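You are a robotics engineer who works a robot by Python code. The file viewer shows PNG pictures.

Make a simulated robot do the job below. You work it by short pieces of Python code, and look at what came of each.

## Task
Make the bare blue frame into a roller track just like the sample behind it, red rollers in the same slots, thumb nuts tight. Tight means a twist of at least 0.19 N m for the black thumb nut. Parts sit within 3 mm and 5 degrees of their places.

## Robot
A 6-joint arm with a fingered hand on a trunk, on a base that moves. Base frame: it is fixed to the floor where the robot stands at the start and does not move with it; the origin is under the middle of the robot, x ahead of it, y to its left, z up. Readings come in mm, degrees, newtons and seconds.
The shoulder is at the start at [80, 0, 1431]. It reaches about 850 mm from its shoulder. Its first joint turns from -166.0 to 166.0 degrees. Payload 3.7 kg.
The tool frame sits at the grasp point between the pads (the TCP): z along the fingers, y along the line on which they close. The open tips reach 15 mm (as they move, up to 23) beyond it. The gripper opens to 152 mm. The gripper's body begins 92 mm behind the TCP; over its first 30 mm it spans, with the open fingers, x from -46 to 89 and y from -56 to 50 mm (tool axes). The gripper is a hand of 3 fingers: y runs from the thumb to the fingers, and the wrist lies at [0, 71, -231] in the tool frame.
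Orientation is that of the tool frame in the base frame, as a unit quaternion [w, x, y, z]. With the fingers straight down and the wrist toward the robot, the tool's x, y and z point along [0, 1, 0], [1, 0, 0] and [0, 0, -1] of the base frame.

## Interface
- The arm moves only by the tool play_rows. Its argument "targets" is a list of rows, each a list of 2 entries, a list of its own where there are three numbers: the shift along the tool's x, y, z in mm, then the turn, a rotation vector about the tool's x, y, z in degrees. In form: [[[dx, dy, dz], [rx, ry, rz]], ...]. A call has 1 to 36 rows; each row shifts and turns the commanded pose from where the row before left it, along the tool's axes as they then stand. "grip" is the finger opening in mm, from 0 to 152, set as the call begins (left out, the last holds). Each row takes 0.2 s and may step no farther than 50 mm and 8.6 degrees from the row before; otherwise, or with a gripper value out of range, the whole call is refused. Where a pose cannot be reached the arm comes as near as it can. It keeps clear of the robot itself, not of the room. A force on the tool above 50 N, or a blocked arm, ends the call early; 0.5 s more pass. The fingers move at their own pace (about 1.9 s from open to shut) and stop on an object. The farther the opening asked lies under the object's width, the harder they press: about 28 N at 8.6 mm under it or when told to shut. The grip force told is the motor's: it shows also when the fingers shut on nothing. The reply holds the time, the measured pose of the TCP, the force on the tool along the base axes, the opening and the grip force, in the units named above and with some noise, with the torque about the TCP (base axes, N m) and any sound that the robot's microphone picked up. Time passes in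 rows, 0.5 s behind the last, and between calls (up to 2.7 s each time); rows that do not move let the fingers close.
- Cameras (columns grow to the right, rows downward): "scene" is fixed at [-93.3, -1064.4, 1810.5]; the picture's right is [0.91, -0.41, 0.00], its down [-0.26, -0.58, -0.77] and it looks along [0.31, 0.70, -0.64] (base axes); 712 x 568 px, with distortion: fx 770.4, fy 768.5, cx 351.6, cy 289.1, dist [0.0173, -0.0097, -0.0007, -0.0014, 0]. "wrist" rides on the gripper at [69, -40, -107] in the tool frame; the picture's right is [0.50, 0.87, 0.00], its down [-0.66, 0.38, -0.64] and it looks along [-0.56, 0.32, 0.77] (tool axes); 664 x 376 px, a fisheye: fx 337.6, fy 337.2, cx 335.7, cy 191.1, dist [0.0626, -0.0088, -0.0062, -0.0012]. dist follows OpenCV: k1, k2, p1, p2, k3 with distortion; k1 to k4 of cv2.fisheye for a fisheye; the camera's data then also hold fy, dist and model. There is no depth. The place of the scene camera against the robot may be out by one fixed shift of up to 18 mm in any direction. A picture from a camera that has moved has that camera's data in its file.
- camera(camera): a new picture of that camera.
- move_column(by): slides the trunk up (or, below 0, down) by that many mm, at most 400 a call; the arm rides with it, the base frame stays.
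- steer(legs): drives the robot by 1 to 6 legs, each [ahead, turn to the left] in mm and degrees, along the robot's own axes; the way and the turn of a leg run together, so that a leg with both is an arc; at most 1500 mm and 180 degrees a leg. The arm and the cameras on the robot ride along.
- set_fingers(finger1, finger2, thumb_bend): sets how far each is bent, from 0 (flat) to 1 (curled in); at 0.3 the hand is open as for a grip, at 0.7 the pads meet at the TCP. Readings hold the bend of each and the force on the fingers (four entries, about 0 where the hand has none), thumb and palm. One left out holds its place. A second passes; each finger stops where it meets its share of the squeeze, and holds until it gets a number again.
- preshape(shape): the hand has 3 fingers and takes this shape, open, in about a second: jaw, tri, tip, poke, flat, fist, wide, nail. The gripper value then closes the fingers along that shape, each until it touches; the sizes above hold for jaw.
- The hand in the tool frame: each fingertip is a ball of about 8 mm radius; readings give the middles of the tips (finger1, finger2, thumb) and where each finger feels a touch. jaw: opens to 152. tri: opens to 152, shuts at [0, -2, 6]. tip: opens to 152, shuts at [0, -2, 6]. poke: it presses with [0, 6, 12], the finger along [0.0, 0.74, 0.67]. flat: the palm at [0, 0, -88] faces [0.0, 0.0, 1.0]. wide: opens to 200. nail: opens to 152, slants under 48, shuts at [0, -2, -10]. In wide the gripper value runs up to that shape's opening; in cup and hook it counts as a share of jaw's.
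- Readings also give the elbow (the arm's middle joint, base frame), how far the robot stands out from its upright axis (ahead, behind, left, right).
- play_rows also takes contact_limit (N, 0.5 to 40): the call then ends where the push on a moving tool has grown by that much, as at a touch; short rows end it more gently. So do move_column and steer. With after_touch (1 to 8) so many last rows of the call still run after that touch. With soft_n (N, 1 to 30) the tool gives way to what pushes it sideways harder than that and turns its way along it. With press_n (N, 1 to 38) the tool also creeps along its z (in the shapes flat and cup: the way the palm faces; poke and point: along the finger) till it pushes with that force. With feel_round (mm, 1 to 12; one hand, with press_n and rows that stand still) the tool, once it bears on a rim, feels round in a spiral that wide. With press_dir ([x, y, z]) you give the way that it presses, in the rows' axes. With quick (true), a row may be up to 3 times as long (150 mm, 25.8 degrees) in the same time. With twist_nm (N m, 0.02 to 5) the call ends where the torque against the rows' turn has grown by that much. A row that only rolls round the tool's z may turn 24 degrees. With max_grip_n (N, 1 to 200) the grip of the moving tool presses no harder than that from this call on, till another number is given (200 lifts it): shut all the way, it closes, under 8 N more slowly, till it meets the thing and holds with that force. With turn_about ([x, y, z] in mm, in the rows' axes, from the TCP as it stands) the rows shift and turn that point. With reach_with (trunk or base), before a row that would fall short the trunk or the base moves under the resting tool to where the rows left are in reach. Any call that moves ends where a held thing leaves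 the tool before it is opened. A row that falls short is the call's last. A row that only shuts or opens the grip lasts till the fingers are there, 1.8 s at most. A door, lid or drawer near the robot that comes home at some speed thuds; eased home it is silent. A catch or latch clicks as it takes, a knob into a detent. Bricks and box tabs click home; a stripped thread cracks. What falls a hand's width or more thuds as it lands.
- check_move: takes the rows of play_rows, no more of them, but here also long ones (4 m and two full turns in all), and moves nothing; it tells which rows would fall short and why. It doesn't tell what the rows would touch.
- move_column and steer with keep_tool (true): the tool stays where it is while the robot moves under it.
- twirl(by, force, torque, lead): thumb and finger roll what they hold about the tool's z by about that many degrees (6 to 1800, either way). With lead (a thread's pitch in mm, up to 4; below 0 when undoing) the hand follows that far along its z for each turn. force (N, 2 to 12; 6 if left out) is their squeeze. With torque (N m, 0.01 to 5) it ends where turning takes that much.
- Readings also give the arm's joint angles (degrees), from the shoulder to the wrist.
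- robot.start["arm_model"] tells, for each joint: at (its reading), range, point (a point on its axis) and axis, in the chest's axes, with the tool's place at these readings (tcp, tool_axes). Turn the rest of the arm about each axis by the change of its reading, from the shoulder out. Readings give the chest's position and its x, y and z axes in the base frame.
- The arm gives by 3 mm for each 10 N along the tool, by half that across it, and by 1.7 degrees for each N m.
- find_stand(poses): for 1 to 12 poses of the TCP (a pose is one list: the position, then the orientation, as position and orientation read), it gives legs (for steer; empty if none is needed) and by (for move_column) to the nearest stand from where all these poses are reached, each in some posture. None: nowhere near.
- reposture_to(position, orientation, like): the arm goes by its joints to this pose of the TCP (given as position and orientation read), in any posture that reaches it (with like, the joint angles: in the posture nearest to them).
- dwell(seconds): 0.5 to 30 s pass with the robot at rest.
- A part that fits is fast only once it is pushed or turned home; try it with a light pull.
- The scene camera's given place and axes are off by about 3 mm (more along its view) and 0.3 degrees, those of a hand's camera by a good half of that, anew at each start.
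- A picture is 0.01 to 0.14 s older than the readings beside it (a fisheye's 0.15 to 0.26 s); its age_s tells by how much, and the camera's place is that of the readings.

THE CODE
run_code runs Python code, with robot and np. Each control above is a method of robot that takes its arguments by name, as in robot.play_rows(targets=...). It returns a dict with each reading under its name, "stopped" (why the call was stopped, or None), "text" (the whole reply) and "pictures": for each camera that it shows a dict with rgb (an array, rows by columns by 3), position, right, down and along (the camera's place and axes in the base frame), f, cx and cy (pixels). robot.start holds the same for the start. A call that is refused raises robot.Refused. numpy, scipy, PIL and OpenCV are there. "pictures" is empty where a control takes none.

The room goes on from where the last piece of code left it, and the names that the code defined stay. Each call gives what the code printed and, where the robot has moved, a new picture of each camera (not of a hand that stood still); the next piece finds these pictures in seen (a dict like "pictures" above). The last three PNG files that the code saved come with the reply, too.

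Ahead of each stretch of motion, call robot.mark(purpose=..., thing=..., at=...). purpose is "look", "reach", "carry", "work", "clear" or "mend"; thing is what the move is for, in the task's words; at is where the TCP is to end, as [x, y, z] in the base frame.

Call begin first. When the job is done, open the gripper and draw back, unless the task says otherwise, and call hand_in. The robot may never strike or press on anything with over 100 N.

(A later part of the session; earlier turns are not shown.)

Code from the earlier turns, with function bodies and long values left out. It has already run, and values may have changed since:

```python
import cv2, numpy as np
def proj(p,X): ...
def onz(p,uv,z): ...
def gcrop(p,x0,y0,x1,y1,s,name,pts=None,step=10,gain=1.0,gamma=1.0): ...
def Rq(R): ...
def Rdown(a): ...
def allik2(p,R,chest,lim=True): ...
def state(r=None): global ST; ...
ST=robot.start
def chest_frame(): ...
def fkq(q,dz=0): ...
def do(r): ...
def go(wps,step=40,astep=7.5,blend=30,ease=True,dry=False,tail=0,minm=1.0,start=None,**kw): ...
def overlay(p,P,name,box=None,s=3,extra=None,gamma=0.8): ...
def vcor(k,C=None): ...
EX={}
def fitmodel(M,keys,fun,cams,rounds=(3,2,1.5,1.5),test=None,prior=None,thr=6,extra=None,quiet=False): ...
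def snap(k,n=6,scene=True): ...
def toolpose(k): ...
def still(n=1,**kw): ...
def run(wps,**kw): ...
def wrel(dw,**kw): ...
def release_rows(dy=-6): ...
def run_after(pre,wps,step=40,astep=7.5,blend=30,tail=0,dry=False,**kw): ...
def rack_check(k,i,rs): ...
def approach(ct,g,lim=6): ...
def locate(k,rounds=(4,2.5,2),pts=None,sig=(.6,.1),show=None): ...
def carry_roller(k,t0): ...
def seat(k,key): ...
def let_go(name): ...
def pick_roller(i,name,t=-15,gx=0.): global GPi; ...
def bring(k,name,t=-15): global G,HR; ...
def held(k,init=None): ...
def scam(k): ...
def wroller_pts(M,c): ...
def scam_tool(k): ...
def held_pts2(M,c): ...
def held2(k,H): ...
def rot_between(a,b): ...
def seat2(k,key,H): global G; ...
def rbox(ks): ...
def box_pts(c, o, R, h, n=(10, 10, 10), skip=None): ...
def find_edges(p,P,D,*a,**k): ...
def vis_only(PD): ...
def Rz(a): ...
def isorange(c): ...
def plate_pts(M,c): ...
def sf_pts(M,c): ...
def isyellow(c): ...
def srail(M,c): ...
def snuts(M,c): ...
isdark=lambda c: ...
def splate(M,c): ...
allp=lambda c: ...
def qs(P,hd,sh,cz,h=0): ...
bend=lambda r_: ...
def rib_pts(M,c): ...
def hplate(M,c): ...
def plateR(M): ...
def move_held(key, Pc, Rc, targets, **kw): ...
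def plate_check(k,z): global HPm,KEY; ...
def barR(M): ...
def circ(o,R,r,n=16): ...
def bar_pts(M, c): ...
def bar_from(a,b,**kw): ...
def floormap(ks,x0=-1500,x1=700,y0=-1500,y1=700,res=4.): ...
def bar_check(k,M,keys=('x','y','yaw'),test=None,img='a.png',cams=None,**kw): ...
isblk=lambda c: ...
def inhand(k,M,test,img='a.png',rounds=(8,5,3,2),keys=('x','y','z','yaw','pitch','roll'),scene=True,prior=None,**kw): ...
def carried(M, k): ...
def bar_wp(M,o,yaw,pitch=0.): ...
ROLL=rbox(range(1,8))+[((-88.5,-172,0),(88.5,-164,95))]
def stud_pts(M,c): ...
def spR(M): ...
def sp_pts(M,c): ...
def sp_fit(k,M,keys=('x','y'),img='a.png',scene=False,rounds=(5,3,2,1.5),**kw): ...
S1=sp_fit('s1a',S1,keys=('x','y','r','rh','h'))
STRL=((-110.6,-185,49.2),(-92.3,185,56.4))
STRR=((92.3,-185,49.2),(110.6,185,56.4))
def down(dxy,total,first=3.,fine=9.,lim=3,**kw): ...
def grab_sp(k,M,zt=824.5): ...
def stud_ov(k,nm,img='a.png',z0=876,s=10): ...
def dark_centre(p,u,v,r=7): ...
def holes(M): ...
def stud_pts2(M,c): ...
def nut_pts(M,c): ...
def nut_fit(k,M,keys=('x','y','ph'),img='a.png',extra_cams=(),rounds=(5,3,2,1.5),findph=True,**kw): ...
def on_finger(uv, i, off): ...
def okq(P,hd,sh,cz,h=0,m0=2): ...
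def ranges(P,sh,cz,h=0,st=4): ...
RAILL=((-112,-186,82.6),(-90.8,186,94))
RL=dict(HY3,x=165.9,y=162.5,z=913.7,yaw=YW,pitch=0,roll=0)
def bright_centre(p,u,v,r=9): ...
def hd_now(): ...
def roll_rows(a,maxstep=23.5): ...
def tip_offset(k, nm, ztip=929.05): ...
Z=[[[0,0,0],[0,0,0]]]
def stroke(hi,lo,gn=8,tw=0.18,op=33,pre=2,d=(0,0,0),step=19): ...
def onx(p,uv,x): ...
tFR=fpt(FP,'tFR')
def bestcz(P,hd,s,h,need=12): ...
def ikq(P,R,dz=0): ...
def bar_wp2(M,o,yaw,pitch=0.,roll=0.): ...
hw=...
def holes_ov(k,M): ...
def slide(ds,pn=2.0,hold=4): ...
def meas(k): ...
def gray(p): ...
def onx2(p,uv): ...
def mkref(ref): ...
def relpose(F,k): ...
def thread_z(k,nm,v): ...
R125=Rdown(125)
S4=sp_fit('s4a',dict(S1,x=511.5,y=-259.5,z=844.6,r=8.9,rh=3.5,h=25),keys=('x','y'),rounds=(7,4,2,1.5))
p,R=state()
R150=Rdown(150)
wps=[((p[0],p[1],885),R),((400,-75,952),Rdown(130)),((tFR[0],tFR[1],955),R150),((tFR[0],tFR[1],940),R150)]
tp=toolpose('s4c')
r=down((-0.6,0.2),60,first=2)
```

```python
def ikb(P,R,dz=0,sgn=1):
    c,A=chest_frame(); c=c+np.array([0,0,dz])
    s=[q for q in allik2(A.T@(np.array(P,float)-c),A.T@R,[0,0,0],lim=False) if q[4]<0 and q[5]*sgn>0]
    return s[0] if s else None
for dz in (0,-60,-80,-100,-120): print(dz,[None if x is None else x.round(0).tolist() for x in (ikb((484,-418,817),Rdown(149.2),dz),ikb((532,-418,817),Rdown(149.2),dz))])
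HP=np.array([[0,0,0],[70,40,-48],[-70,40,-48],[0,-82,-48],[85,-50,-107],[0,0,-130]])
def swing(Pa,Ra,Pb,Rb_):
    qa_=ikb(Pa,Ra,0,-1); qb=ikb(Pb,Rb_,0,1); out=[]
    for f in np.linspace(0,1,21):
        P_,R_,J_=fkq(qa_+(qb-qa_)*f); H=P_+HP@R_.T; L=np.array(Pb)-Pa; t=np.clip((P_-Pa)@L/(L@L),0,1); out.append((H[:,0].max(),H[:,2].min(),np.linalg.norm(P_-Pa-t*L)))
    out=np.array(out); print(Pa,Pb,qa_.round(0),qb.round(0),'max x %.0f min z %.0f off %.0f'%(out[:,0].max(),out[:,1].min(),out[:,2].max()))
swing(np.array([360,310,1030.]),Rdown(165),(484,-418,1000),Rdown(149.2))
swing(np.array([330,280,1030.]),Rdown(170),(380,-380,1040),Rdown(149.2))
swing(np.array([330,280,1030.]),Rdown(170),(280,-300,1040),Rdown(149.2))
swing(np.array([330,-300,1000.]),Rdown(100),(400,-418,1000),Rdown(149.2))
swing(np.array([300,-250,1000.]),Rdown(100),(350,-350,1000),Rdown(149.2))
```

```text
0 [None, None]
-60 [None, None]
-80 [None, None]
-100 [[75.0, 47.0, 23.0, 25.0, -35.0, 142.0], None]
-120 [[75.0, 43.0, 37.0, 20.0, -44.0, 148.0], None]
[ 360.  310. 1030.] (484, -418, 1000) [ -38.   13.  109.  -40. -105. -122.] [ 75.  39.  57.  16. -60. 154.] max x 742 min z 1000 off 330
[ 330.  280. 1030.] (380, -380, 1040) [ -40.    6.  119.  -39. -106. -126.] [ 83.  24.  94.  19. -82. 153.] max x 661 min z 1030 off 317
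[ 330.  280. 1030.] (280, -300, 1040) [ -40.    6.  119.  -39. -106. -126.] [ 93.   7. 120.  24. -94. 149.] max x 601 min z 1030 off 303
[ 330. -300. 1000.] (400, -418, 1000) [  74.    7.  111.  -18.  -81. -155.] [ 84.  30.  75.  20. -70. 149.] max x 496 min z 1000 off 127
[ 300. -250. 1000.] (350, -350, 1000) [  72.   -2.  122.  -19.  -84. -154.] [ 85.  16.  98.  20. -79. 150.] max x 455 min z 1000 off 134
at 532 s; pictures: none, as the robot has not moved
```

```python
for dz in (-130,-150,-170): print(dz,[None if x is None else x.round(0).tolist() for x in (ikb((484,-418,817),Rdown(149.2),dz),ikb((533,-418,817),Rdown(149.2),dz))])
swing(np.array([340,-260,1000.]),Rdown(75),(484,-418,1010),Rdown(149.2))
swing(np.array([340,-300,1000.]),Rdown(60),(484,-418,1010),Rdown(149.2))
p,R=state()
wps=[((p[0],p[1],950),R),((345,60,965),Rdown(118)),((340,-280,1000),Rdown(70))]
go(wps,dry=2,blend=20,step=48)
```

```text
-130 [[75.0, 41.0, 42.0, 19.0, -47.0, 149.0], None]
-150 [[75.0, 40.0, 49.0, 18.0, -52.0, 152.0], [71.0, 55.0, 18.0, 20.0, -36.0, 150.0]]
-170 [[75.0, 40.0, 54.0, 17.0, -57.0, 153.0], [71.0, 50.0, 34.0, 16.0, -46.0, 155.0]]
[ 340. -260. 1000.] (484, -418, 1010) [  64.    7.  111.  -35.  -96. -127.] [ 75.  39.  59.  16. -62. 155.] max x 554 min z 999 off 101
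[ 340. -300. 1000.] (484, -418, 1010) [  68.   14.  101.  -39.  -99. -117.] [ 75.  39.  59.  16. -62. 155.] max x 554 min z 999 off 116
[370. 326. 897.] tilt 0 [-38.  16.  75. -40. -91. -91.]
[370. 326. 929.] tilt 0 [-38.  16.  83. -40. -97. -95.]
[367. 292. 952.] tilt 0 [ -36.   11.   94.  -41. -103.  -98.]
[362. 244. 955.] tilt 0 [ -32.    6.  102.  -42. -106.  -99.]
[358. 197. 957.] tilt 0 [ -27.    0.  109.  -42. -108.  -99.]
[353. 149. 960.] tilt 0 [ -21.   -5.  115.  -42. -108. -100.]
[349. 101. 963.] tilt 0 [ -13.   -9.  120.  -42. -107. -102.]
[345.  54. 966.] tilt 0 [  -3.  -12.  123.  -42. -105. -105.]
[344.   6. 971.] tilt 0 [   9.  -14.  126.  -41. -102. -109.]
[344. -42. 975.] tilt 0 [  21.  -13.  126.  -40. -100. -114.]
[343. -89. 980.] tilt 0 [  33.  -11.  125.  -38.  -98. -119.]
[ 342. -137.  985.] tilt 0 [  44.   -7.  123.  -37.  -97. -123.]
[ 341. -185.  990.] tilt 0 [  53.   -2.  119.  -36.  -96. -125.]
[ 341. -232.  995.] tilt 0 [  60.    3.  114.  -36.  -96. -125.]
[ 340. -264.  998.] tilt 0 [  64.    8.  109.  -36.  -96. -125.]
[ 340. -280. 1000.] tilt 0 [  66.   10.  107.  -36.  -96. -124.]
rows 16 audit (6.8, 12.5, 1133)
at 532 s; pictures: none, as the robot has not moved
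```

```python
robot.mark(purpose='clear',thing='white spacer',at=[p[0],p[1],945])
r=still(2,grip=34)
robot.mark(purpose='reach',thing='second yellow rail',at=[484,-418,818])
r=run(wps,blend=20,step=48,grip=48)
Pt=np.array([485,-417.,1012]); R149=Rdown(149.2); qq=ikb(Pt,R149,0,1)
r=do(robot.reposture_to(position=Pt.tolist(),orientation=Rq(R149),like=[float(x) for x in (qq[0],qq[1],0,qq[2],qq[3],qq[4],qq[5])])); print(r['joint angles'])
r=do(robot.move_column(by=-170))
snap('y2a')
Y2=dict(x=436.5,y=-411.1,z=831.0,yaw=-0.8,pitch=0.,roll=0.,hs=165.1,rh=3.3,hl=185.1,hw=10.53,t=11.25)
Y2a=bar_check('y2a',Y2,keys=('x','y','yaw'),test=isyellow); print(toolpose('y2a')[0])
```

```text
t 533.3 stop None | p [370.0, 325.8, 881.0] hd -210.00 z [-0.003, -0.002, -1.0] | F [0.5, 0.6, -0.2] M [0.0, 0.01, -0.01] | w 33.8 gf 0.2 [0.0, 0.2, 0.0, 0.0, 0.0, 0.0] | cz 1476.2
rows 16 audit (6.8, 12.5, 1133)
t 537.0 stop None | p [339.8, -282.5, 1002.2] hd 69.96 z [0.001, 0.004, -1.0] | F [0.1, 0.4, -0.7] M [0.02, -0.01, 0.01] | w 48.5 gf 0.1 [0.0, 0.0, 0.0, 0.1, 0.1, 0.0] | cz 1476.2
t 543.4 stop None | p [484.3, -416.9, 1012.3] hd -210.92 z [-0.002, -0.004, -1.0] | F [-0.7, -0.6, -0.9] M [0.01, -0.01, 0.0] | w 48.5 gf 0.0 [0.0, 0.0, 0.1, 0.1, 0.0, 0.1] | cz 1476.2
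[75.1, 39.4, 0.0, 60.1, 15.5, -62.5, 155.6]
t 546.0 stop None | p [485.2, -416.8, 842.4] hd -210.92 z [-0.002, -0.004, -1.0] | F [-0.2, -0.3, 0.2] M [0.01, -0.01, 0.02] | w 48.5 gf 0.0 [0.0, 0.0, 0.0, 0.0, 0.0, 0.1] | cz 1306.1
y2a cam-read [-1.58  0.28 -1.85] [-0.02 -0.11  0.03]
 n 44 med 0.13;
{'x': (436.62, 20.0), 'y': (-408.03, 0.3), 'yaw': (-0.86, 0.04)}
[ 484.41 -416.66  841.47]
at 546 s; pictures: scene, wrist, a.png
```

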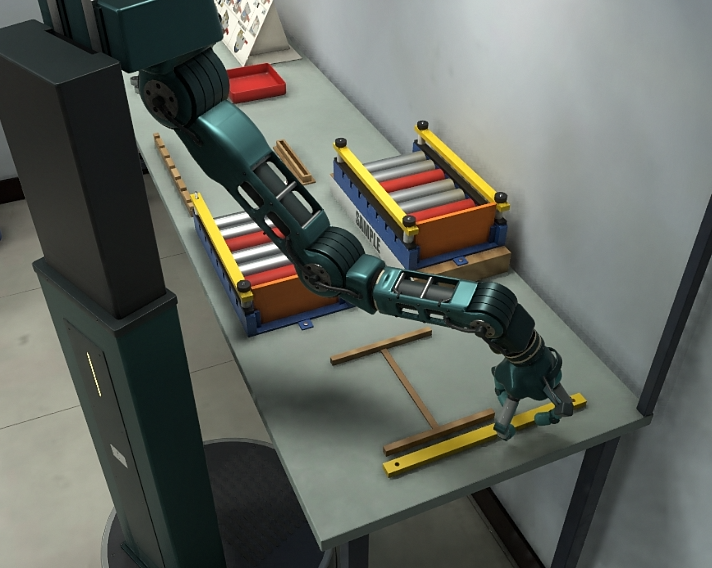

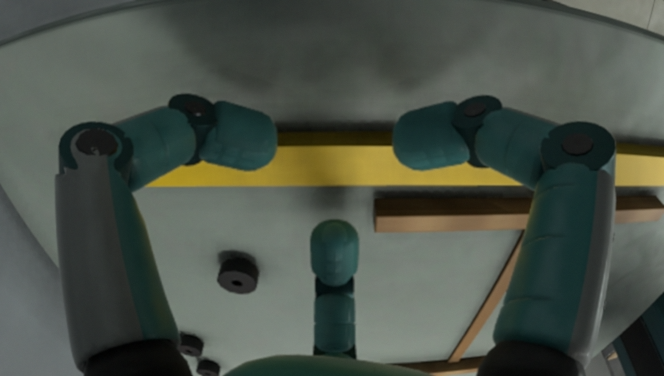

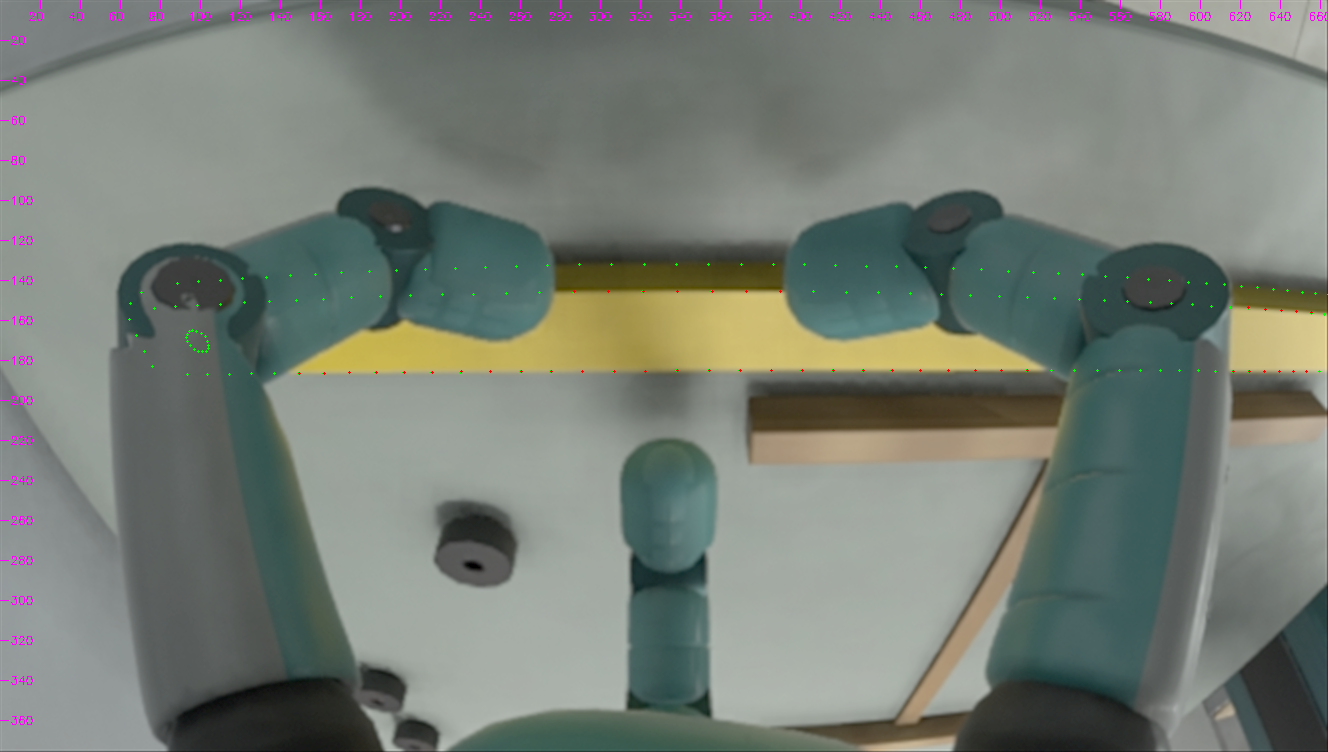

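```python
print(onz(vcor('y2a'),[(375.5,215),(375.5,231)],835))
r=wrel((-2.9,0.9,-14),step=14)
r=wrel((0,0,-9),step=4.5,contact_limit=3); print(r['finger forces'])
r=still(5,grip=0,max_grip_n=8); print(r['fingertips'],r['touch'])
```

```text
[[ 465.58 -383.06  835.  ]
 [ 464.87 -372.07  835.  ]]
t 546.8 stop None | p [481.6, -416.2, 828.2] hd -210.92 z [-0.002, -0.004, -1.0] | F [0.5, 0.1, -0.8] M [0.0, -0.02, -0.01] | w 48.5 gf 0.0 [0.0, 0.1, 0.1, 0.0, 0.0, 0.0] | cz 1306.1
t 547.7 stop None | p [482.1, -416.5, 818.7] hd -210.92 z [-0.002, -0.004, -1.0] | F [-0.3, -0.1, 0.1] M [0.01, 0.0, 0.01] | w 48.5 gf 0.1 [0.1, 0.0, 0.1, 0.1, 0.0, 0.1] | cz 1306.1
[0.1, 0.0, 0.1, 0.1, 0.0, 0.1]
t 549.8 stop None | p [482.2, -413.9, 819.6] hd -210.92 z [-0.002, -0.004, -1.0] | F [-0.6, -0.9, 1.5] M [-0.01, 0.04, 0.0] | w 26.7 gf 0.0 [4.1, 2.7, 0.1, 0.0, 0.0, 0.0] | cz 1306.1
[[10.9, 6.5, -7.6], [-23.7, 13.9, -9.2], [-0.3, -25.8, -9.2]] [[5.8, 8.5, -4.1], [-20.0, 10.8, -8.2], None]
at 550 s; pictures: scene, wrist
```

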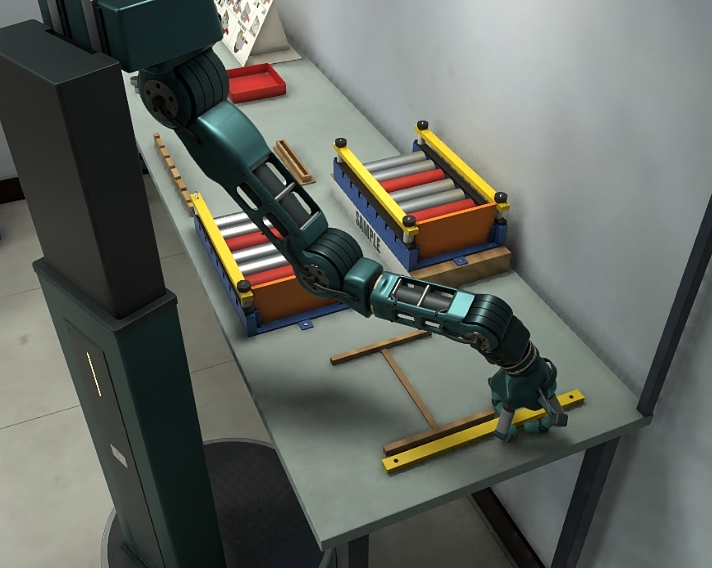

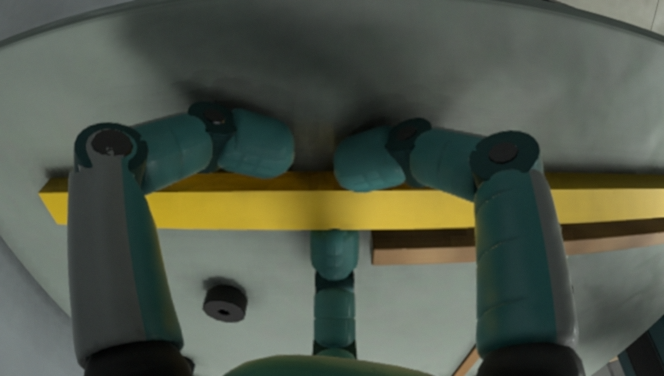

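```python
Rt=state()[1]
r=do(robot.play_rows(targets=[[(Rt.T@np.array([0,0,0.8])).tolist(),[0,0,0]]]+Z*3,grip=0,max_grip_n=8)); print(r['fingertips'],r['touch'],r['bend'])
snap('y2b'); q=scam('y2b')
Y2b=fitmodel(dict(Y2,y=-404,yaw=0.5),['x','y','yaw'],bar_pts,[vcor('y2b')],test=isyellow,rounds=(10,6,3,2),thr=4)
overlay(vcor('y2b'),vis_only(bar_pts(Y2b,vcor('y2b')['position'])),'a.png',(0,100,664,280),2,gamma=0.6); print(toolpose('y2b')[0],onz(q,[dark_centre(q,395.5,460.5,3),dark_centre(q,571.5,397.5,3)],831))
```

```text
t 553.2 stop None | p [482.3, -413.7, 819.7] hd -210.92 z [-0.002, -0.004, -1.0] | F [0.2, -0.4, -1.6] M [-0.02, 0.01, 0.03] | w 21.9 gf 7.5 [8.9, 8.8, 0.0, 0.0, 0.0, 0.0] | cz 1306.1
[[8.2, 5.3, -9.4], [-25.0, 14.1, -9.8], [0.3, -18.0, -12.4]] [[1.3, 7.0, -3.8], [-19.8, 11.9, -8.8], None] [0.74, 0.64, 0.56]
y2b cam-read [-0.53 -0.13 -1.26] [ 0.01 -0.12  0.04]
 n 61 med 0.16;
{'x': (439.93, 0.14), 'y': (-398.88, 0.06), 'yaw': (-1.31, 0.04)}
[ 482.04 -413.76  819.07] [[ 272.63 -400.45  831.  ]
 [ 604.61 -406.72  831.  ]]
at 564 s; pictures: scene, wrist, a.png
```

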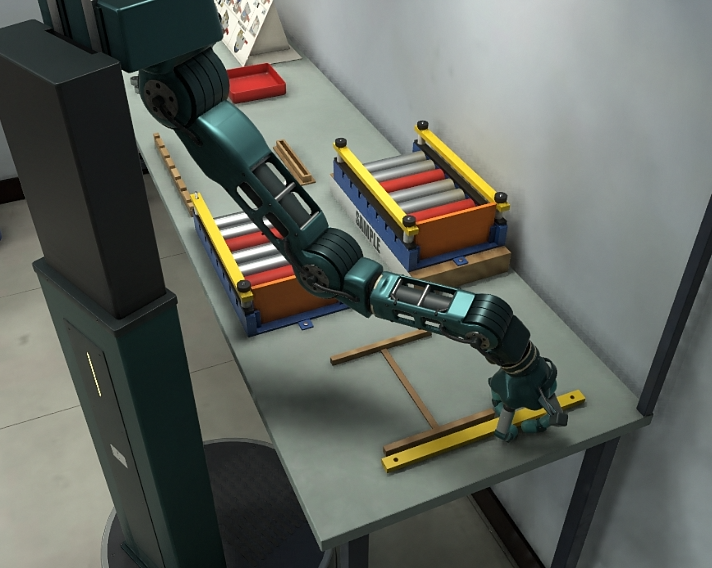

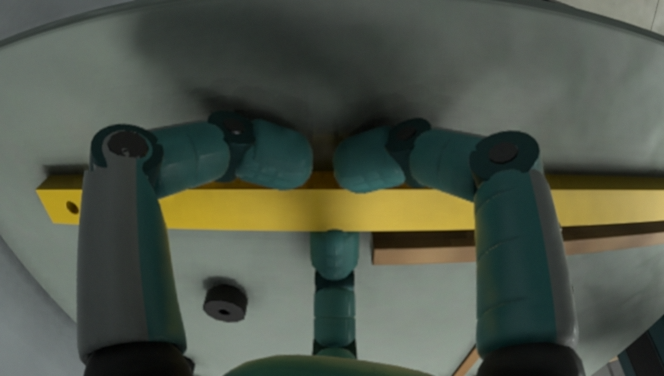

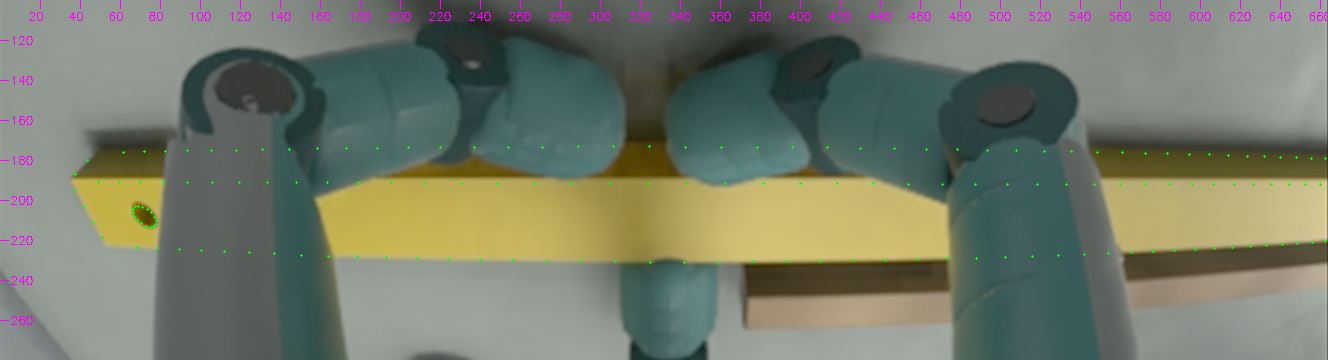

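```python
robot.mark(purpose='work',thing='second yellow rail',at=[525,-414.6,819.7])
r=wrel((43,-0.9,0),step=11); print(r['fingertips'])
r=still(3,grip=48)
snap('y2c'); q=scam('y2c')
Y2c=fitmodel(dict(Y2b,x=482.5,y=-400.5),['x','y','yaw'],bar_pts,[vcor('y2c')],test=isyellow,rounds=(10,6,3,2),thr=4)
overlay(vcor('y2c'),vis_only(bar_pts(Y2c,vcor('y2c')['position'])),'a.png',(0,100,664,280),2,gamma=0.6); print(toolpose('y2c')[0])
```

```text
t 565.9 stop None | p [524.3, -417.6, 819.2] hd -210.92 z [-0.003, -0.002, -1.0] | F [-0.2, 1.0, 0.0] M [0.01, 0.0, -0.04] | w 21.9 gf 8.1 [9.0, 9.0, 0.1, 0.1, 0.0, 0.1] | cz 1306.1
[[8.2, 5.3, -9.4], [-25.0, 14.1, -9.8], [0.3, -18.0, -12.4]]
t 567.7 stop None | p [523.9, -417.6, 819.0] hd -210.92 z [-0.002, -0.004, -1.0] | F [0.2, 0.6, -0.5] M [0.0, 0.0, -0.01] | w 48.7 gf 0.0 [0.1, 0.0, 0.0, 0.1, 0.0, 0.0] | cz 1306.1
y2c cam-read [-0.24  1.09 -0.28] [-0.08 -0.14  0.02]
 n 16 med 0.58;
{'x': (478.93, 0.45), 'y': (-402.92, 0.13), 'yaw': (0.09, 0.1)}
[ 523.78 -417.06  818.86]
at 568 s; pictures: scene, wrist, a.png
```

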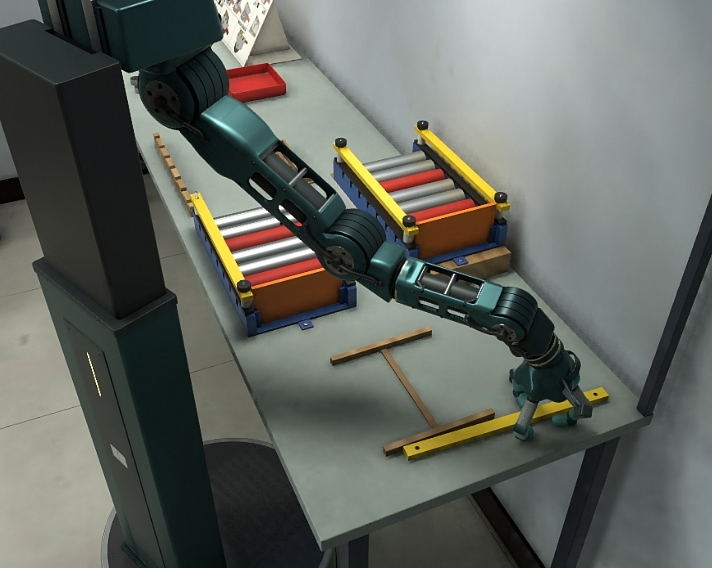

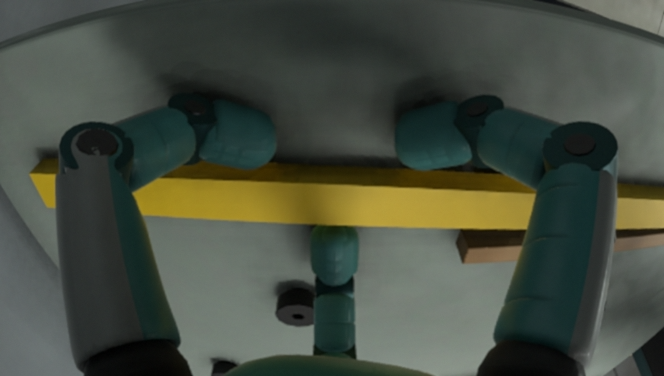

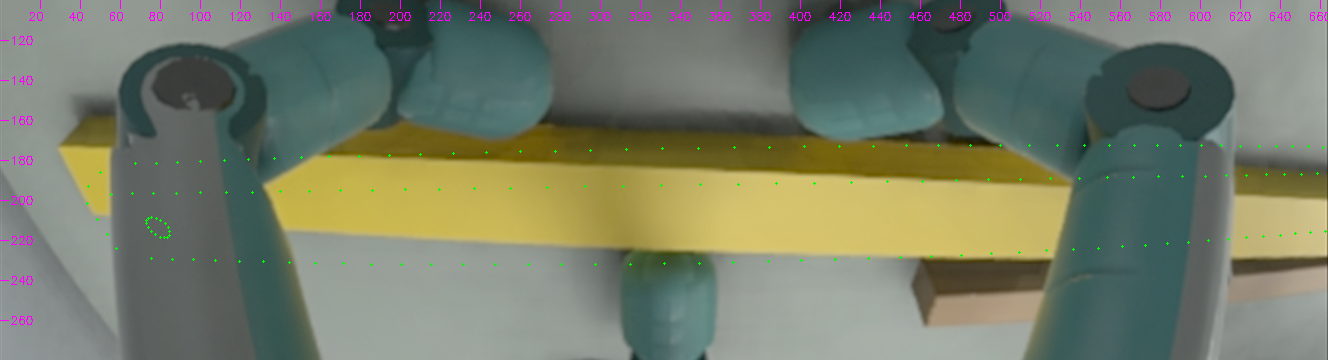

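```python
hh=onz(q,[dark_centre(q,417,447.5,3),dark_centre(q,596,395,3)],831); print(hh)
c=hh.mean(0); yaw=np.degrees(np.arctan2(*(hh[1]-hh[0])[[1,0]])); print(c,yaw)
Y2c=fitmodel(dict(Y2b,x=c[0]+0.5,y=c[1]+3,yaw=yaw),['x','y','yaw'],bar_pts,[vcor('y2c')],test=isyellow,rounds=(6,4,3,2),thr=4)
overlay(vcor('y2c'),vis_only(bar_pts(Y2c,vcor('y2c')['position'])),'a.png',(0,100,664,280),2,gamma=0.6)
gcrop(q,375,385,520,480,8,'b.png',gamma=0.8)
print(onz(vcor('y2c'),[(463,247.5),(464,262)],835))
```

```text
[[ 314.33 -393.72  831.  ]
 [ 644.83 -417.66  831.  ]]
[ 479.58 -405.69  831.  ] -4.142151843036934
 n 68 med 0.20;
{'x': (478.88, 0.21), 'y': (-403.5, 0.05), 'yaw': (-4.24, 0.03)}
[[ 468.42 -384.27  835.  ]
 [ 465.17 -373.83  835.  ]]
at 568 s; pictures: a.png, b.png
```

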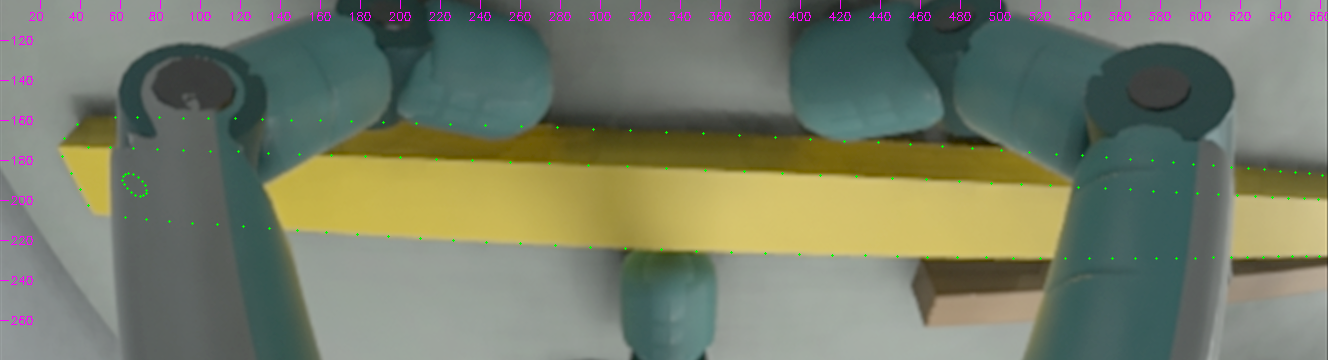

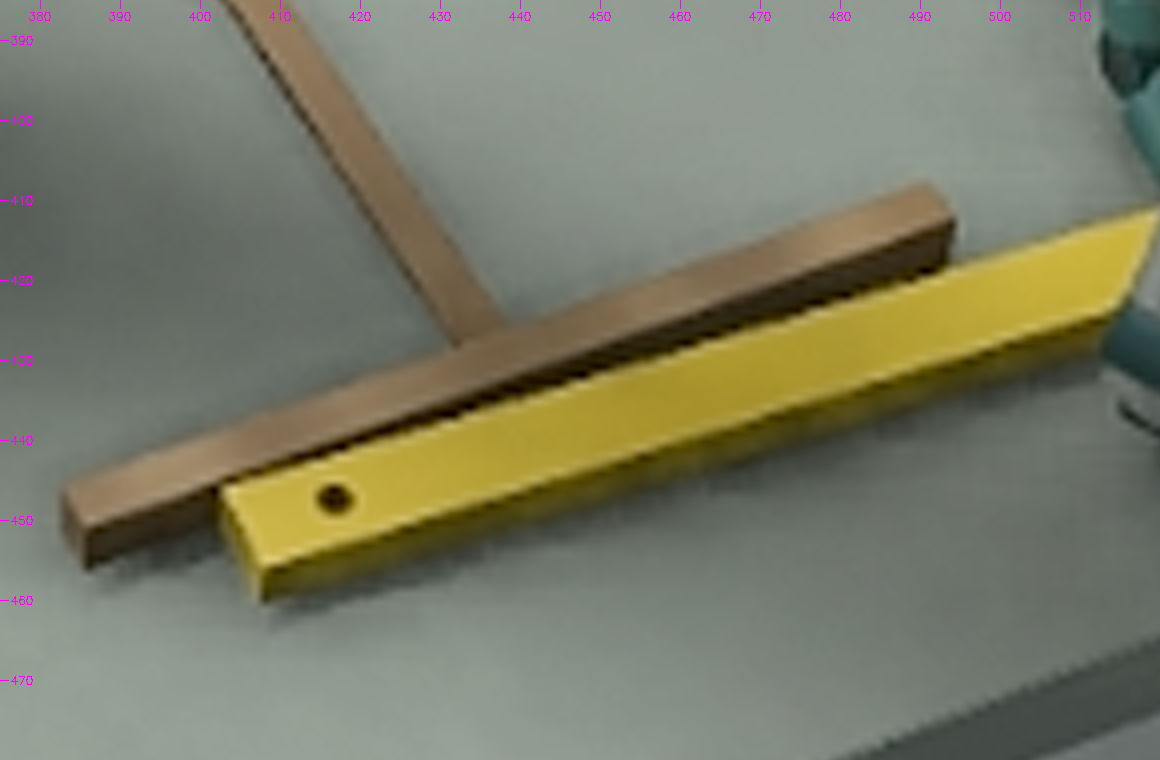

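```python
print(state())
print(Y2c)
```

```text
(array([ 523.9, -417.6,  819. ]), array([[-0.51, -0.86, -0.  ],
       [-0.86,  0.51, -0.  ],
       [ 0.  ,  0.  , -1.  ]]))
{'x': 478.88484968490417, 'y': -403.49932319504614, 'z': 831.0, 'yaw': -4.240647964674673, 'pitch': 0.0, 'roll': 0.0, 'hs': 165.1, 'rh': 3.3, 'hl': 185.1, 'hw': 10.53, 't': 11.25, '_ed': [(array([ 21,  22,  23,  24,  25,  26,  58,  59,  60,  61,  62,  70,  71,  72,  73,  74,  75,  76,  77,  78,  79,  80,  81,  82,  83,  84,  85,  86,  87,  88,  89,  90,
        98,  99, 155, 156, 157, 158, 159, 169, 170, 171, 172, 173, 174, 175, 176, 177, 178, 179, 180, 181, 182, 183, 184, 185, 186, 187, 188, 189, 190, 191, 192, 212,
       213, 214, 215, 221]), array([[500.68, 174.22],
       [486.09, 173.04],
       [470.93, 171.69],
       [455.17, 171.12],
       [438.91, 170.15],
       [422.1 , 170.39],
       [651.75, 199.22],
       [644.1 , 198.47],
       [635.98, 198.37],
       [627.44, 197.56],
       [618.37, 197.41],
       [525.23, 192.94],
       [510.71, 191.8 ],
       [495.47, 191.5 ],
       [479.61, 190.31],
       [463.05, 189.91],
       [445.9 , 188.85],
       [428.15, 188.32],
       [409.9 , 187.26],
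       [391.18, 186.38],
       [372.08, 185.7 ],
       [352.72, 184.55],
       [333.14, 184.13],
       [313.51, 182.88],
       [293.87, 182.66],
       [274.41, 181.4 ],
       [255.15, 181.09],
       [236.25, 180.09],
       [217.75, 179.7 ],
       [199.76, 178.83],
       [182.33, 177.84],
       [165.48, 177.68],
       [ 54.89, 173.49],
       [ 44.01, 173.53],
       [652.83, 228.19],
       [646.05, 228.13],
       [638.93, 228.64],
       [631.44, 228.43],
       [623.57, 228.75],
       [519.77, 229.18],
       [506.55, 229.14],
       [492.78, 228.79],
       [478.46, 229.05],
       [463.63, 228.52],
       [448.29, 228.28],
       [432.5 , 227.42],
       [416.25, 227.28],
       [399.62, 226.59],
       [382.64, 226.26],
       [365.38, 226.15],
       [347.93, 225.31],
       [330.33, 225.13],
       [312.71, 223.84],
       [295.07, 223.33],
       [277.56, 222.37],
       [260.2 , 221.54],
       [243.1 , 220.63],
       [226.31, 219.61],
       [209.85, 219.2 ],
       [193.87, 217.69],
       [178.3 , 217.16],
       [163.28, 215.71],
       [148.71, 215.15],
       [ 30.97, 177.91],
       [ 35.42, 186.42],
       [ 39.82, 194.66],
       [ 44.12, 202.67],
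       [ 32.17, 169.14]]), array([[ 0.06, -1.  ],
       [ 0.06, -1.  ],
       [ 0.06, -1.  ],
       [ 0.06, -1.  ],
       [ 0.06, -1.  ],
       [ 0.05, -1.  ],
       [ 0.05, -1.  ],
       [ 0.05, -1.  ],
       [ 0.05, -1.  ],
       [ 0.05, -1.  ],
       [ 0.05, -1.  ],
       [ 0.05, -1.  ],
       [ 0.05, -1.  ],
       [ 0.05, -1.  ],
       [ 0.05, -1.  ],
       [ 0.05, -1.  ],
       [ 0.05, -1.  ],
       [ 0.05, -1.  ],
       [ 0.04, -1.  ],
       [ 0.04, -1.  ],
       [ 0.04, -1.  ],
       [ 0.04, -1.  ],
       [ 0.04, -1.  ],
       [ 0.04, -1.  ],
       [ 0.04, -1.  ],
       [ 0.04, -1.  ],
       [ 0.04, -1.  ],
       [ 0.04, -1.  ],
       [ 0.04, -1.  ],
       [ 0.04, -1.  ],
       [ 0.04, -1.  ],
       [ 0.04, -1.  ],
       [ 0.03, -1.  ],
       [ 0.03, -1.  ],
       [-0.02, -1.  ],
       [-0.02, -1.  ],
       [-0.02, -1.  ],
       [-0.02, -1.  ],
       [-0.02, -1.  ],
       [ 0.01, -1.  ],
       [ 0.01, -1.  ],
       [ 0.01, -1.  ],
       [ 0.01, -1.  ],
       [ 0.02, -1.  ],
       [ 0.02, -1.  ],
       [ 0.02, -1.  ],
       [ 0.02, -1.  ],
       [ 0.03, -1.  ],
       [ 0.03, -1.  ],
       [ 0.03, -1.  ],
       [ 0.04, -1.  ],
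       [ 0.04, -1.  ],
       [ 0.04, -1.  ],
       [ 0.04, -1.  ],
       [ 0.05, -1.  ],
       [ 0.05, -1.  ],
       [ 0.05, -1.  ],
       [ 0.05, -1.  ],
       [ 0.06, -1.  ],
       [ 0.06, -1.  ],
       [ 0.06, -1.  ],
       [ 0.07, -1.  ],
       [ 0.07, -1.  ],
       [-0.89,  0.46],
       [-0.88,  0.47],
       [-0.88,  0.48],
       [-0.87,  0.49],
       [-0.73, -0.68]]))]}
at 568 s; pictures: none, as the robot has not moved
```

```python
from PIL import Image
p=robot.camera(camera='wrist')['pictures']['wrist']; Image.fromarray(p['rgb']).resize((1328,752),Image.LANCZOS).save('a.png')
s=robot.camera(camera='scene')['pictures']['scene']; Image.fromarray(s['rgb']).resize((1424,1136),Image.LANCZOS).save('b.png')
```

```text
at 568 s; pictures: a.png, b.png
```

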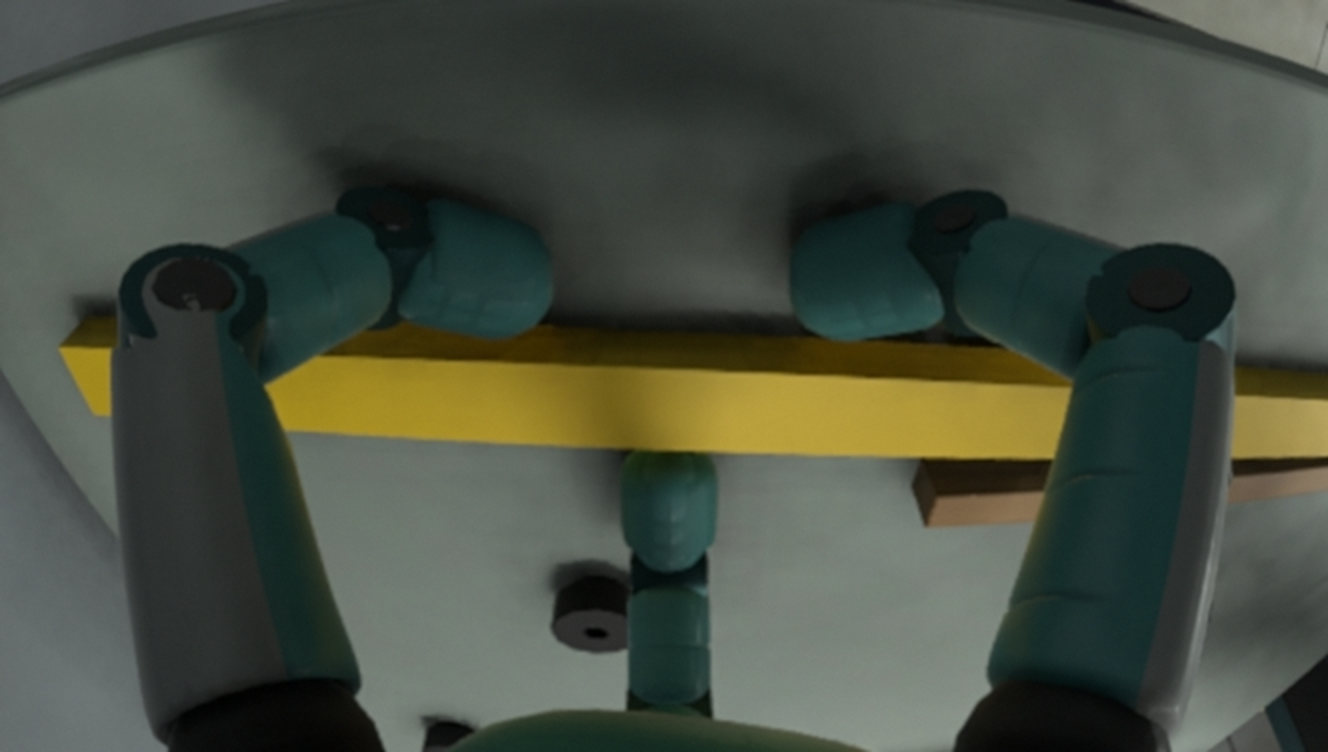

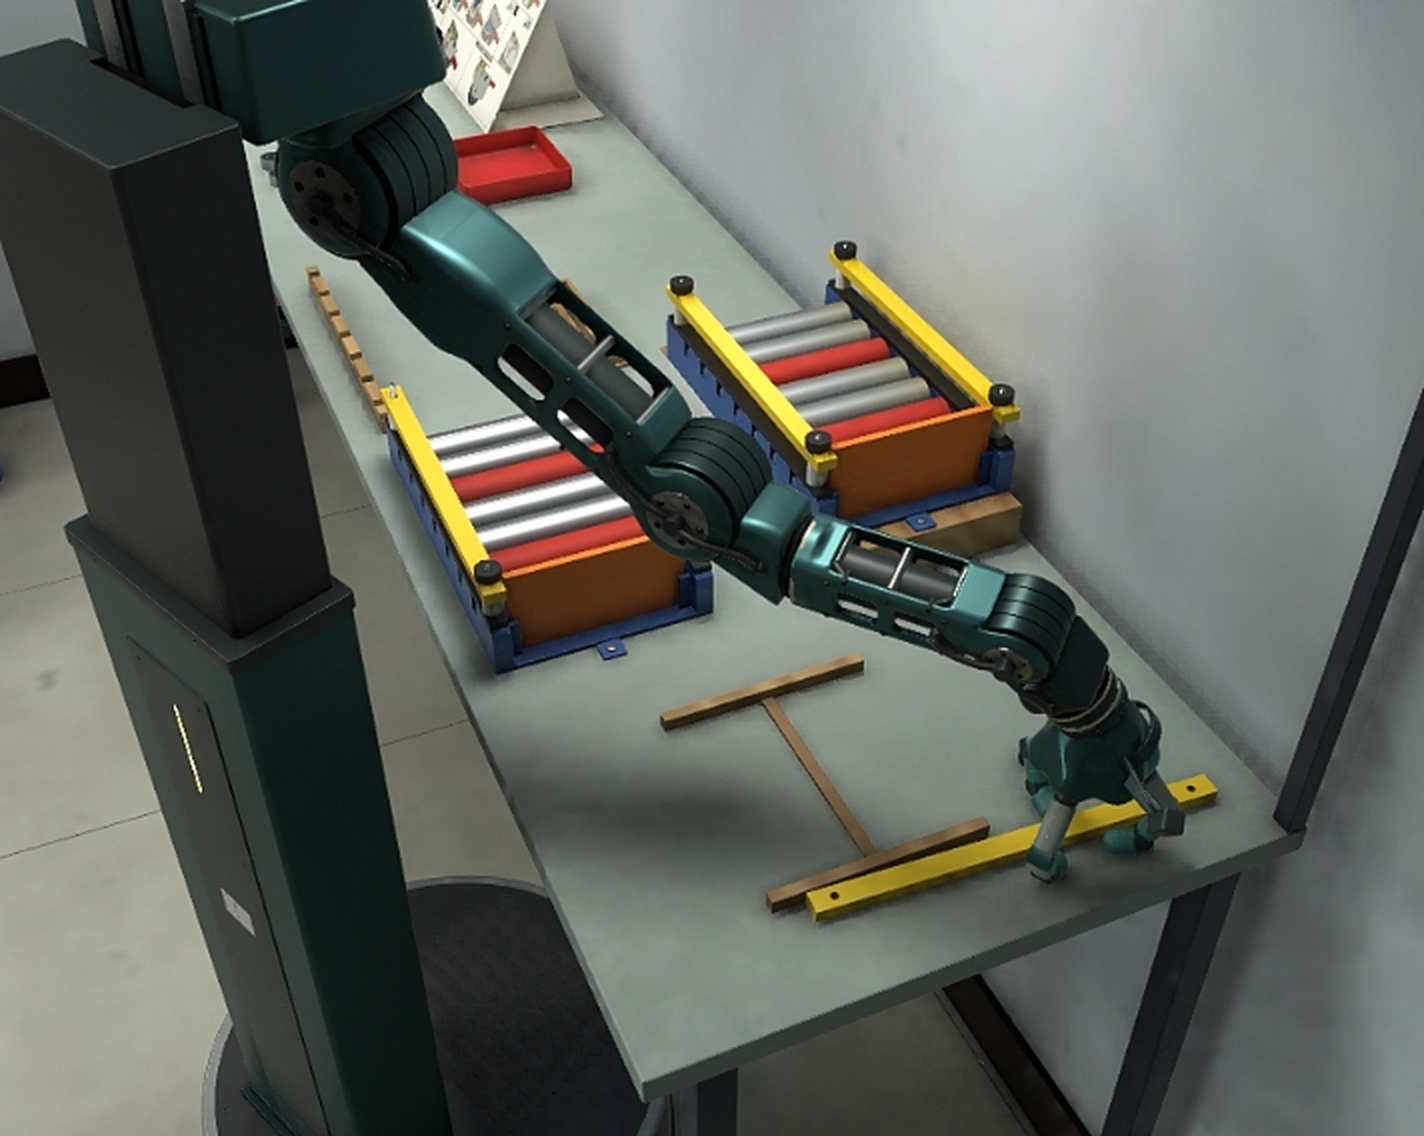

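```python
robot.mark(purpose='reach',thing='second yellow rail',at=[479.6,-410.6,818])
r=go([((479.6,-410.6,820.5),Rdown(145.8))],step=12,tail=2,contact_limit=4)
snap('y2d')
```

```text
t 570.2 stop None | p [480.4, -408.8, 819.6] hd -213.79 z [0.002, 0.001, -1.0] | F [0.3, -0.5, -0.7] M [0.04, 0.0, -0.01] | w 48.7 gf 0.0 [0.0, 0.0, 0.1, 0.1, 0.1, 0.1] | cz 1306.1
y2d cam-read [-0.52  0.05  0.62] [ 0.12 -0.1   0.01]
at 570 s; pictures: scene, wrist
```

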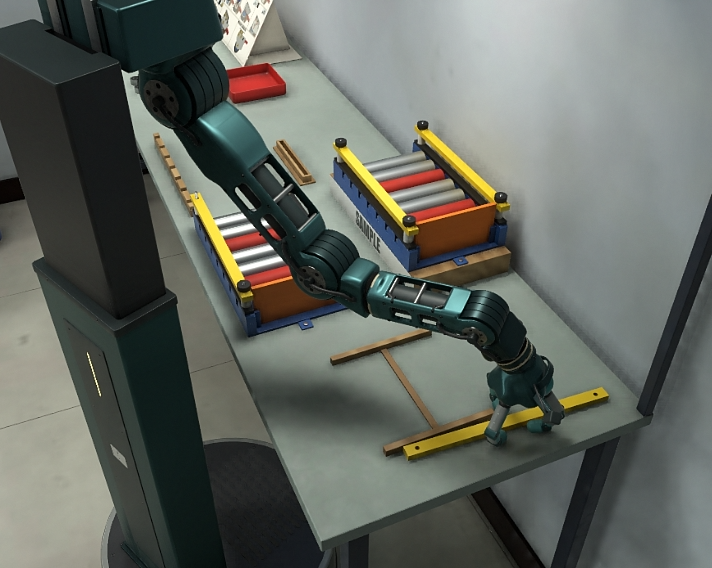

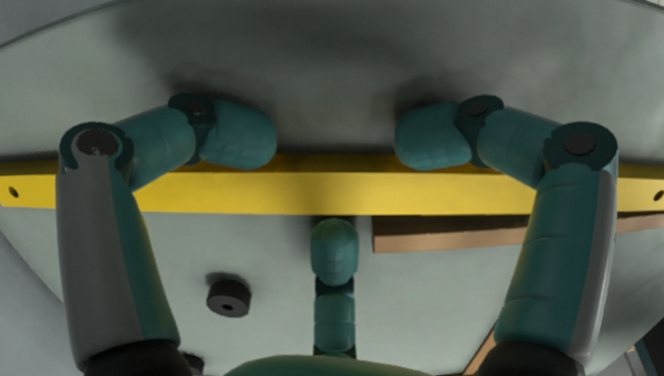

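```python
Rt=state()[1]
r=do(robot.play_rows(targets=[[(Rt.T@np.array([-0.6,-1.3,-1.0])).tolist(),[0,0,0]],[[0,0,1.5],[0,0,0]],[[0,0,1.5],[0,0,0]]],contact_limit=3))
r=still(6,grip=0,max_grip_n=10,press_n=3)
print(ST['fingertips'],ST['finger forces'])
```

```text
t 571.1 stop None | p [480.9, -411.2, 818.0] hd -213.79 z [0.004, 0.0, -1.0] | F [0.8, 0.0, 1.8] M [0.03, -0.05, 0.0] | w 48.3 gf 0.1 [0.1, 0.5, 0.0, 0.0, 1.2, 0.0] | cz 1306.2
t 573.3 stop None | p [479.3, -410.4, 817.4] hd -213.79 z [0.002, 0.001, -1.0] | F [0.5, 0.4, 1.8] M [0.04, -0.02, 0.01] | w 25.7 gf 10.4 [3.7, 11.0, 0.1, 0.1, 6.4, 0.0] | cz 1306.1
[[15.3, 8.7, -12.0], [-22.4, 13.0, -10.9], [-0.2, -17.0, -11.1]] [3.7, 11.0, 0.1, 0.1, 6.4, 0.0]
at 573 s; pictures: scene, wrist
```

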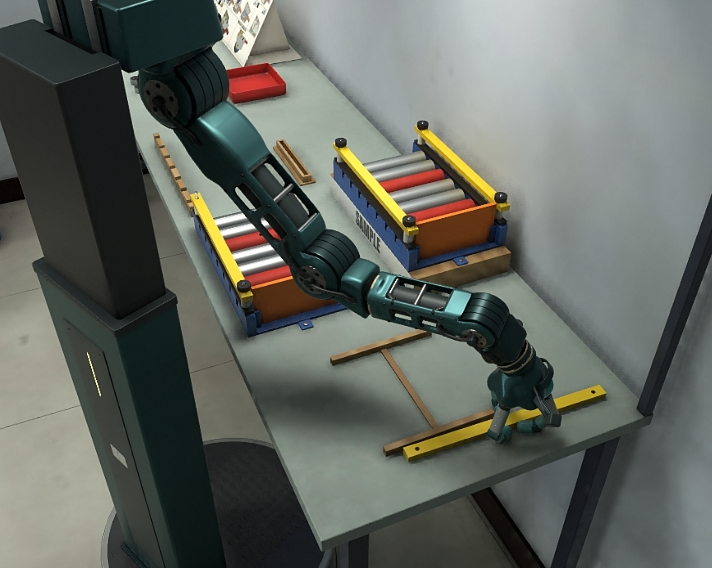

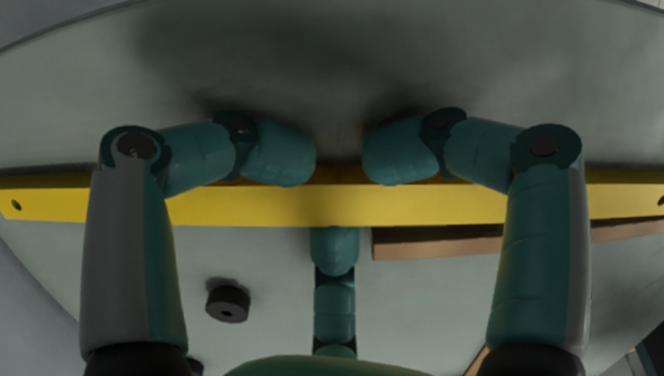

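```python
robot.mark(purpose='carry',thing='second yellow rail',at=[375,160,935])
Rt=state()[1]
rows=[[(Rt.T@np.array(d,float)).tolist(),[0,0,0]] for d in [(0,-0.5,4),(0,-1.5,7),(0,-1,8),(0,0,8)]]
r=do(robot.play_rows(targets=rows+Z))
print(ST['fingertips'],ST['finger forces'])
snap('y2e')
```

```text
t 574.6 stop None | p [480.1, -413.7, 844.3] hd -213.79 z [0.002, 0.001, -1.0] | F [0.0, -1.1, -1.2] M [0.03, -0.01, -0.01] | w 24.4 gf 9.7 [4.2, 10.1, 0.0, 0.1, 6.0, 0.0] | cz 1306.1
[[15.2, 8.9, -12.0], [-21.5, 12.6, -10.0], [0.2, -15.8, -10.6]] [4.2, 10.1, 0.0, 0.1, 6.0, 0.0]
y2e cam-read [-0.66  1.43 -0.91] [ 0.03 -0.02 -0.01]
at 575 s; pictures: scene, wrist
```

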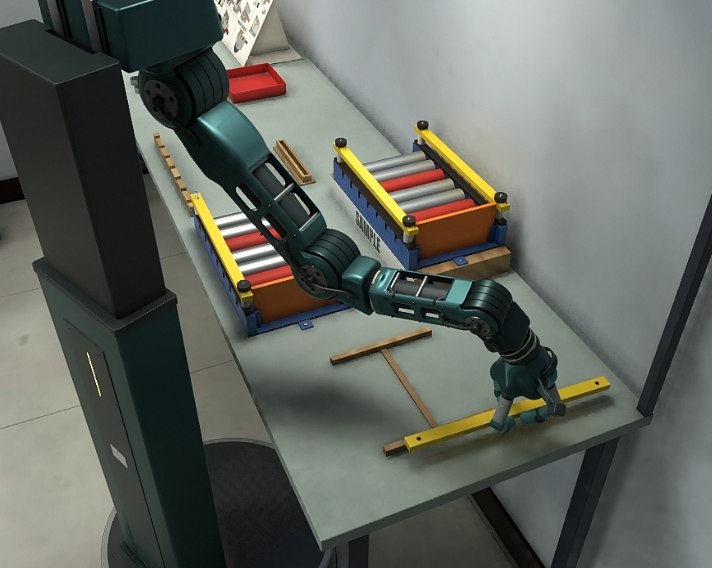

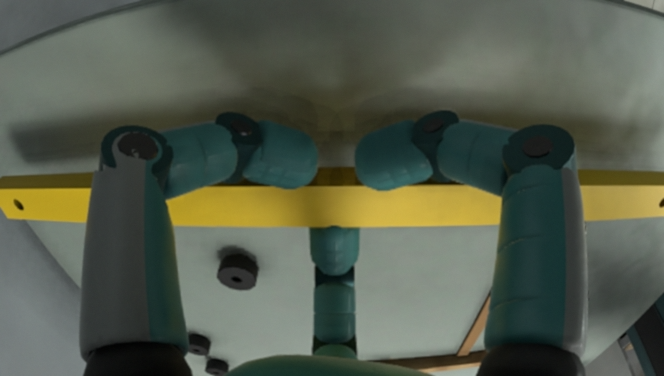

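```python
M=dict(Y2c); M.update(x=479.5,y=-408.5,z=857,yaw=-3.0)
M=inhand('y2e',M,isyellow)
p=vcor('y2e'); q=scam('y2e')
H=holes(M); print(H, proj(p,H), proj(q,H))
hw=[dark_centre(p,*u) for u in proj(p,H)]; hs=[dark_centre(q,*u,r=4) for u in proj(q,H)]
print(hw,hs)
print({k:v for k,v in RL.items() if k[0]!='_'} if isinstance(RL,dict) else RL)
```

```text
n 36 med 0.11; n 160 med 0.10;
{'x': (472.94, 0.35), 'y': (-413.12, 0.4), 'z': (867.38, 0.53), 'yaw': (-2.48, 0.08), 'pitch': (-1.07, 0.09), 'roll': (0.44, 0.79)}
in tool [  3.87   5.57 -23.54]
[[ 308.03 -405.99  870.46]
 [ 637.86 -420.26  864.29]] [[690.85 198.71]
 [  7.47 202.52]] [[418.41 438.27]
 [596.63 382.62]]
Traceback (most recent call last):
  File "code205", line 5, in <module>
    hw=[dark_centre(p,*u) for u in proj(p,H)]; hs=[dark_centre(q,*u,r=4) for u in proj(q,H)]
        ~~~~~~~~~~~^^^^^^
  File "code107", line 3, in dark_centre
    bg=np.percentile(a,70); w=np.clip((bg-a)/(bg-a.min())-0.35,0,0.3); yy,xx=np.mgrid[max(0,v0-r):v0+r+1,max(0,u0-r):u0+r+1][:,:a.shape[0],:a.shape[1]]
IndexError: index -1 is out of bounds for axis 0 with size 0
at 575 s; pictures: a.png
```

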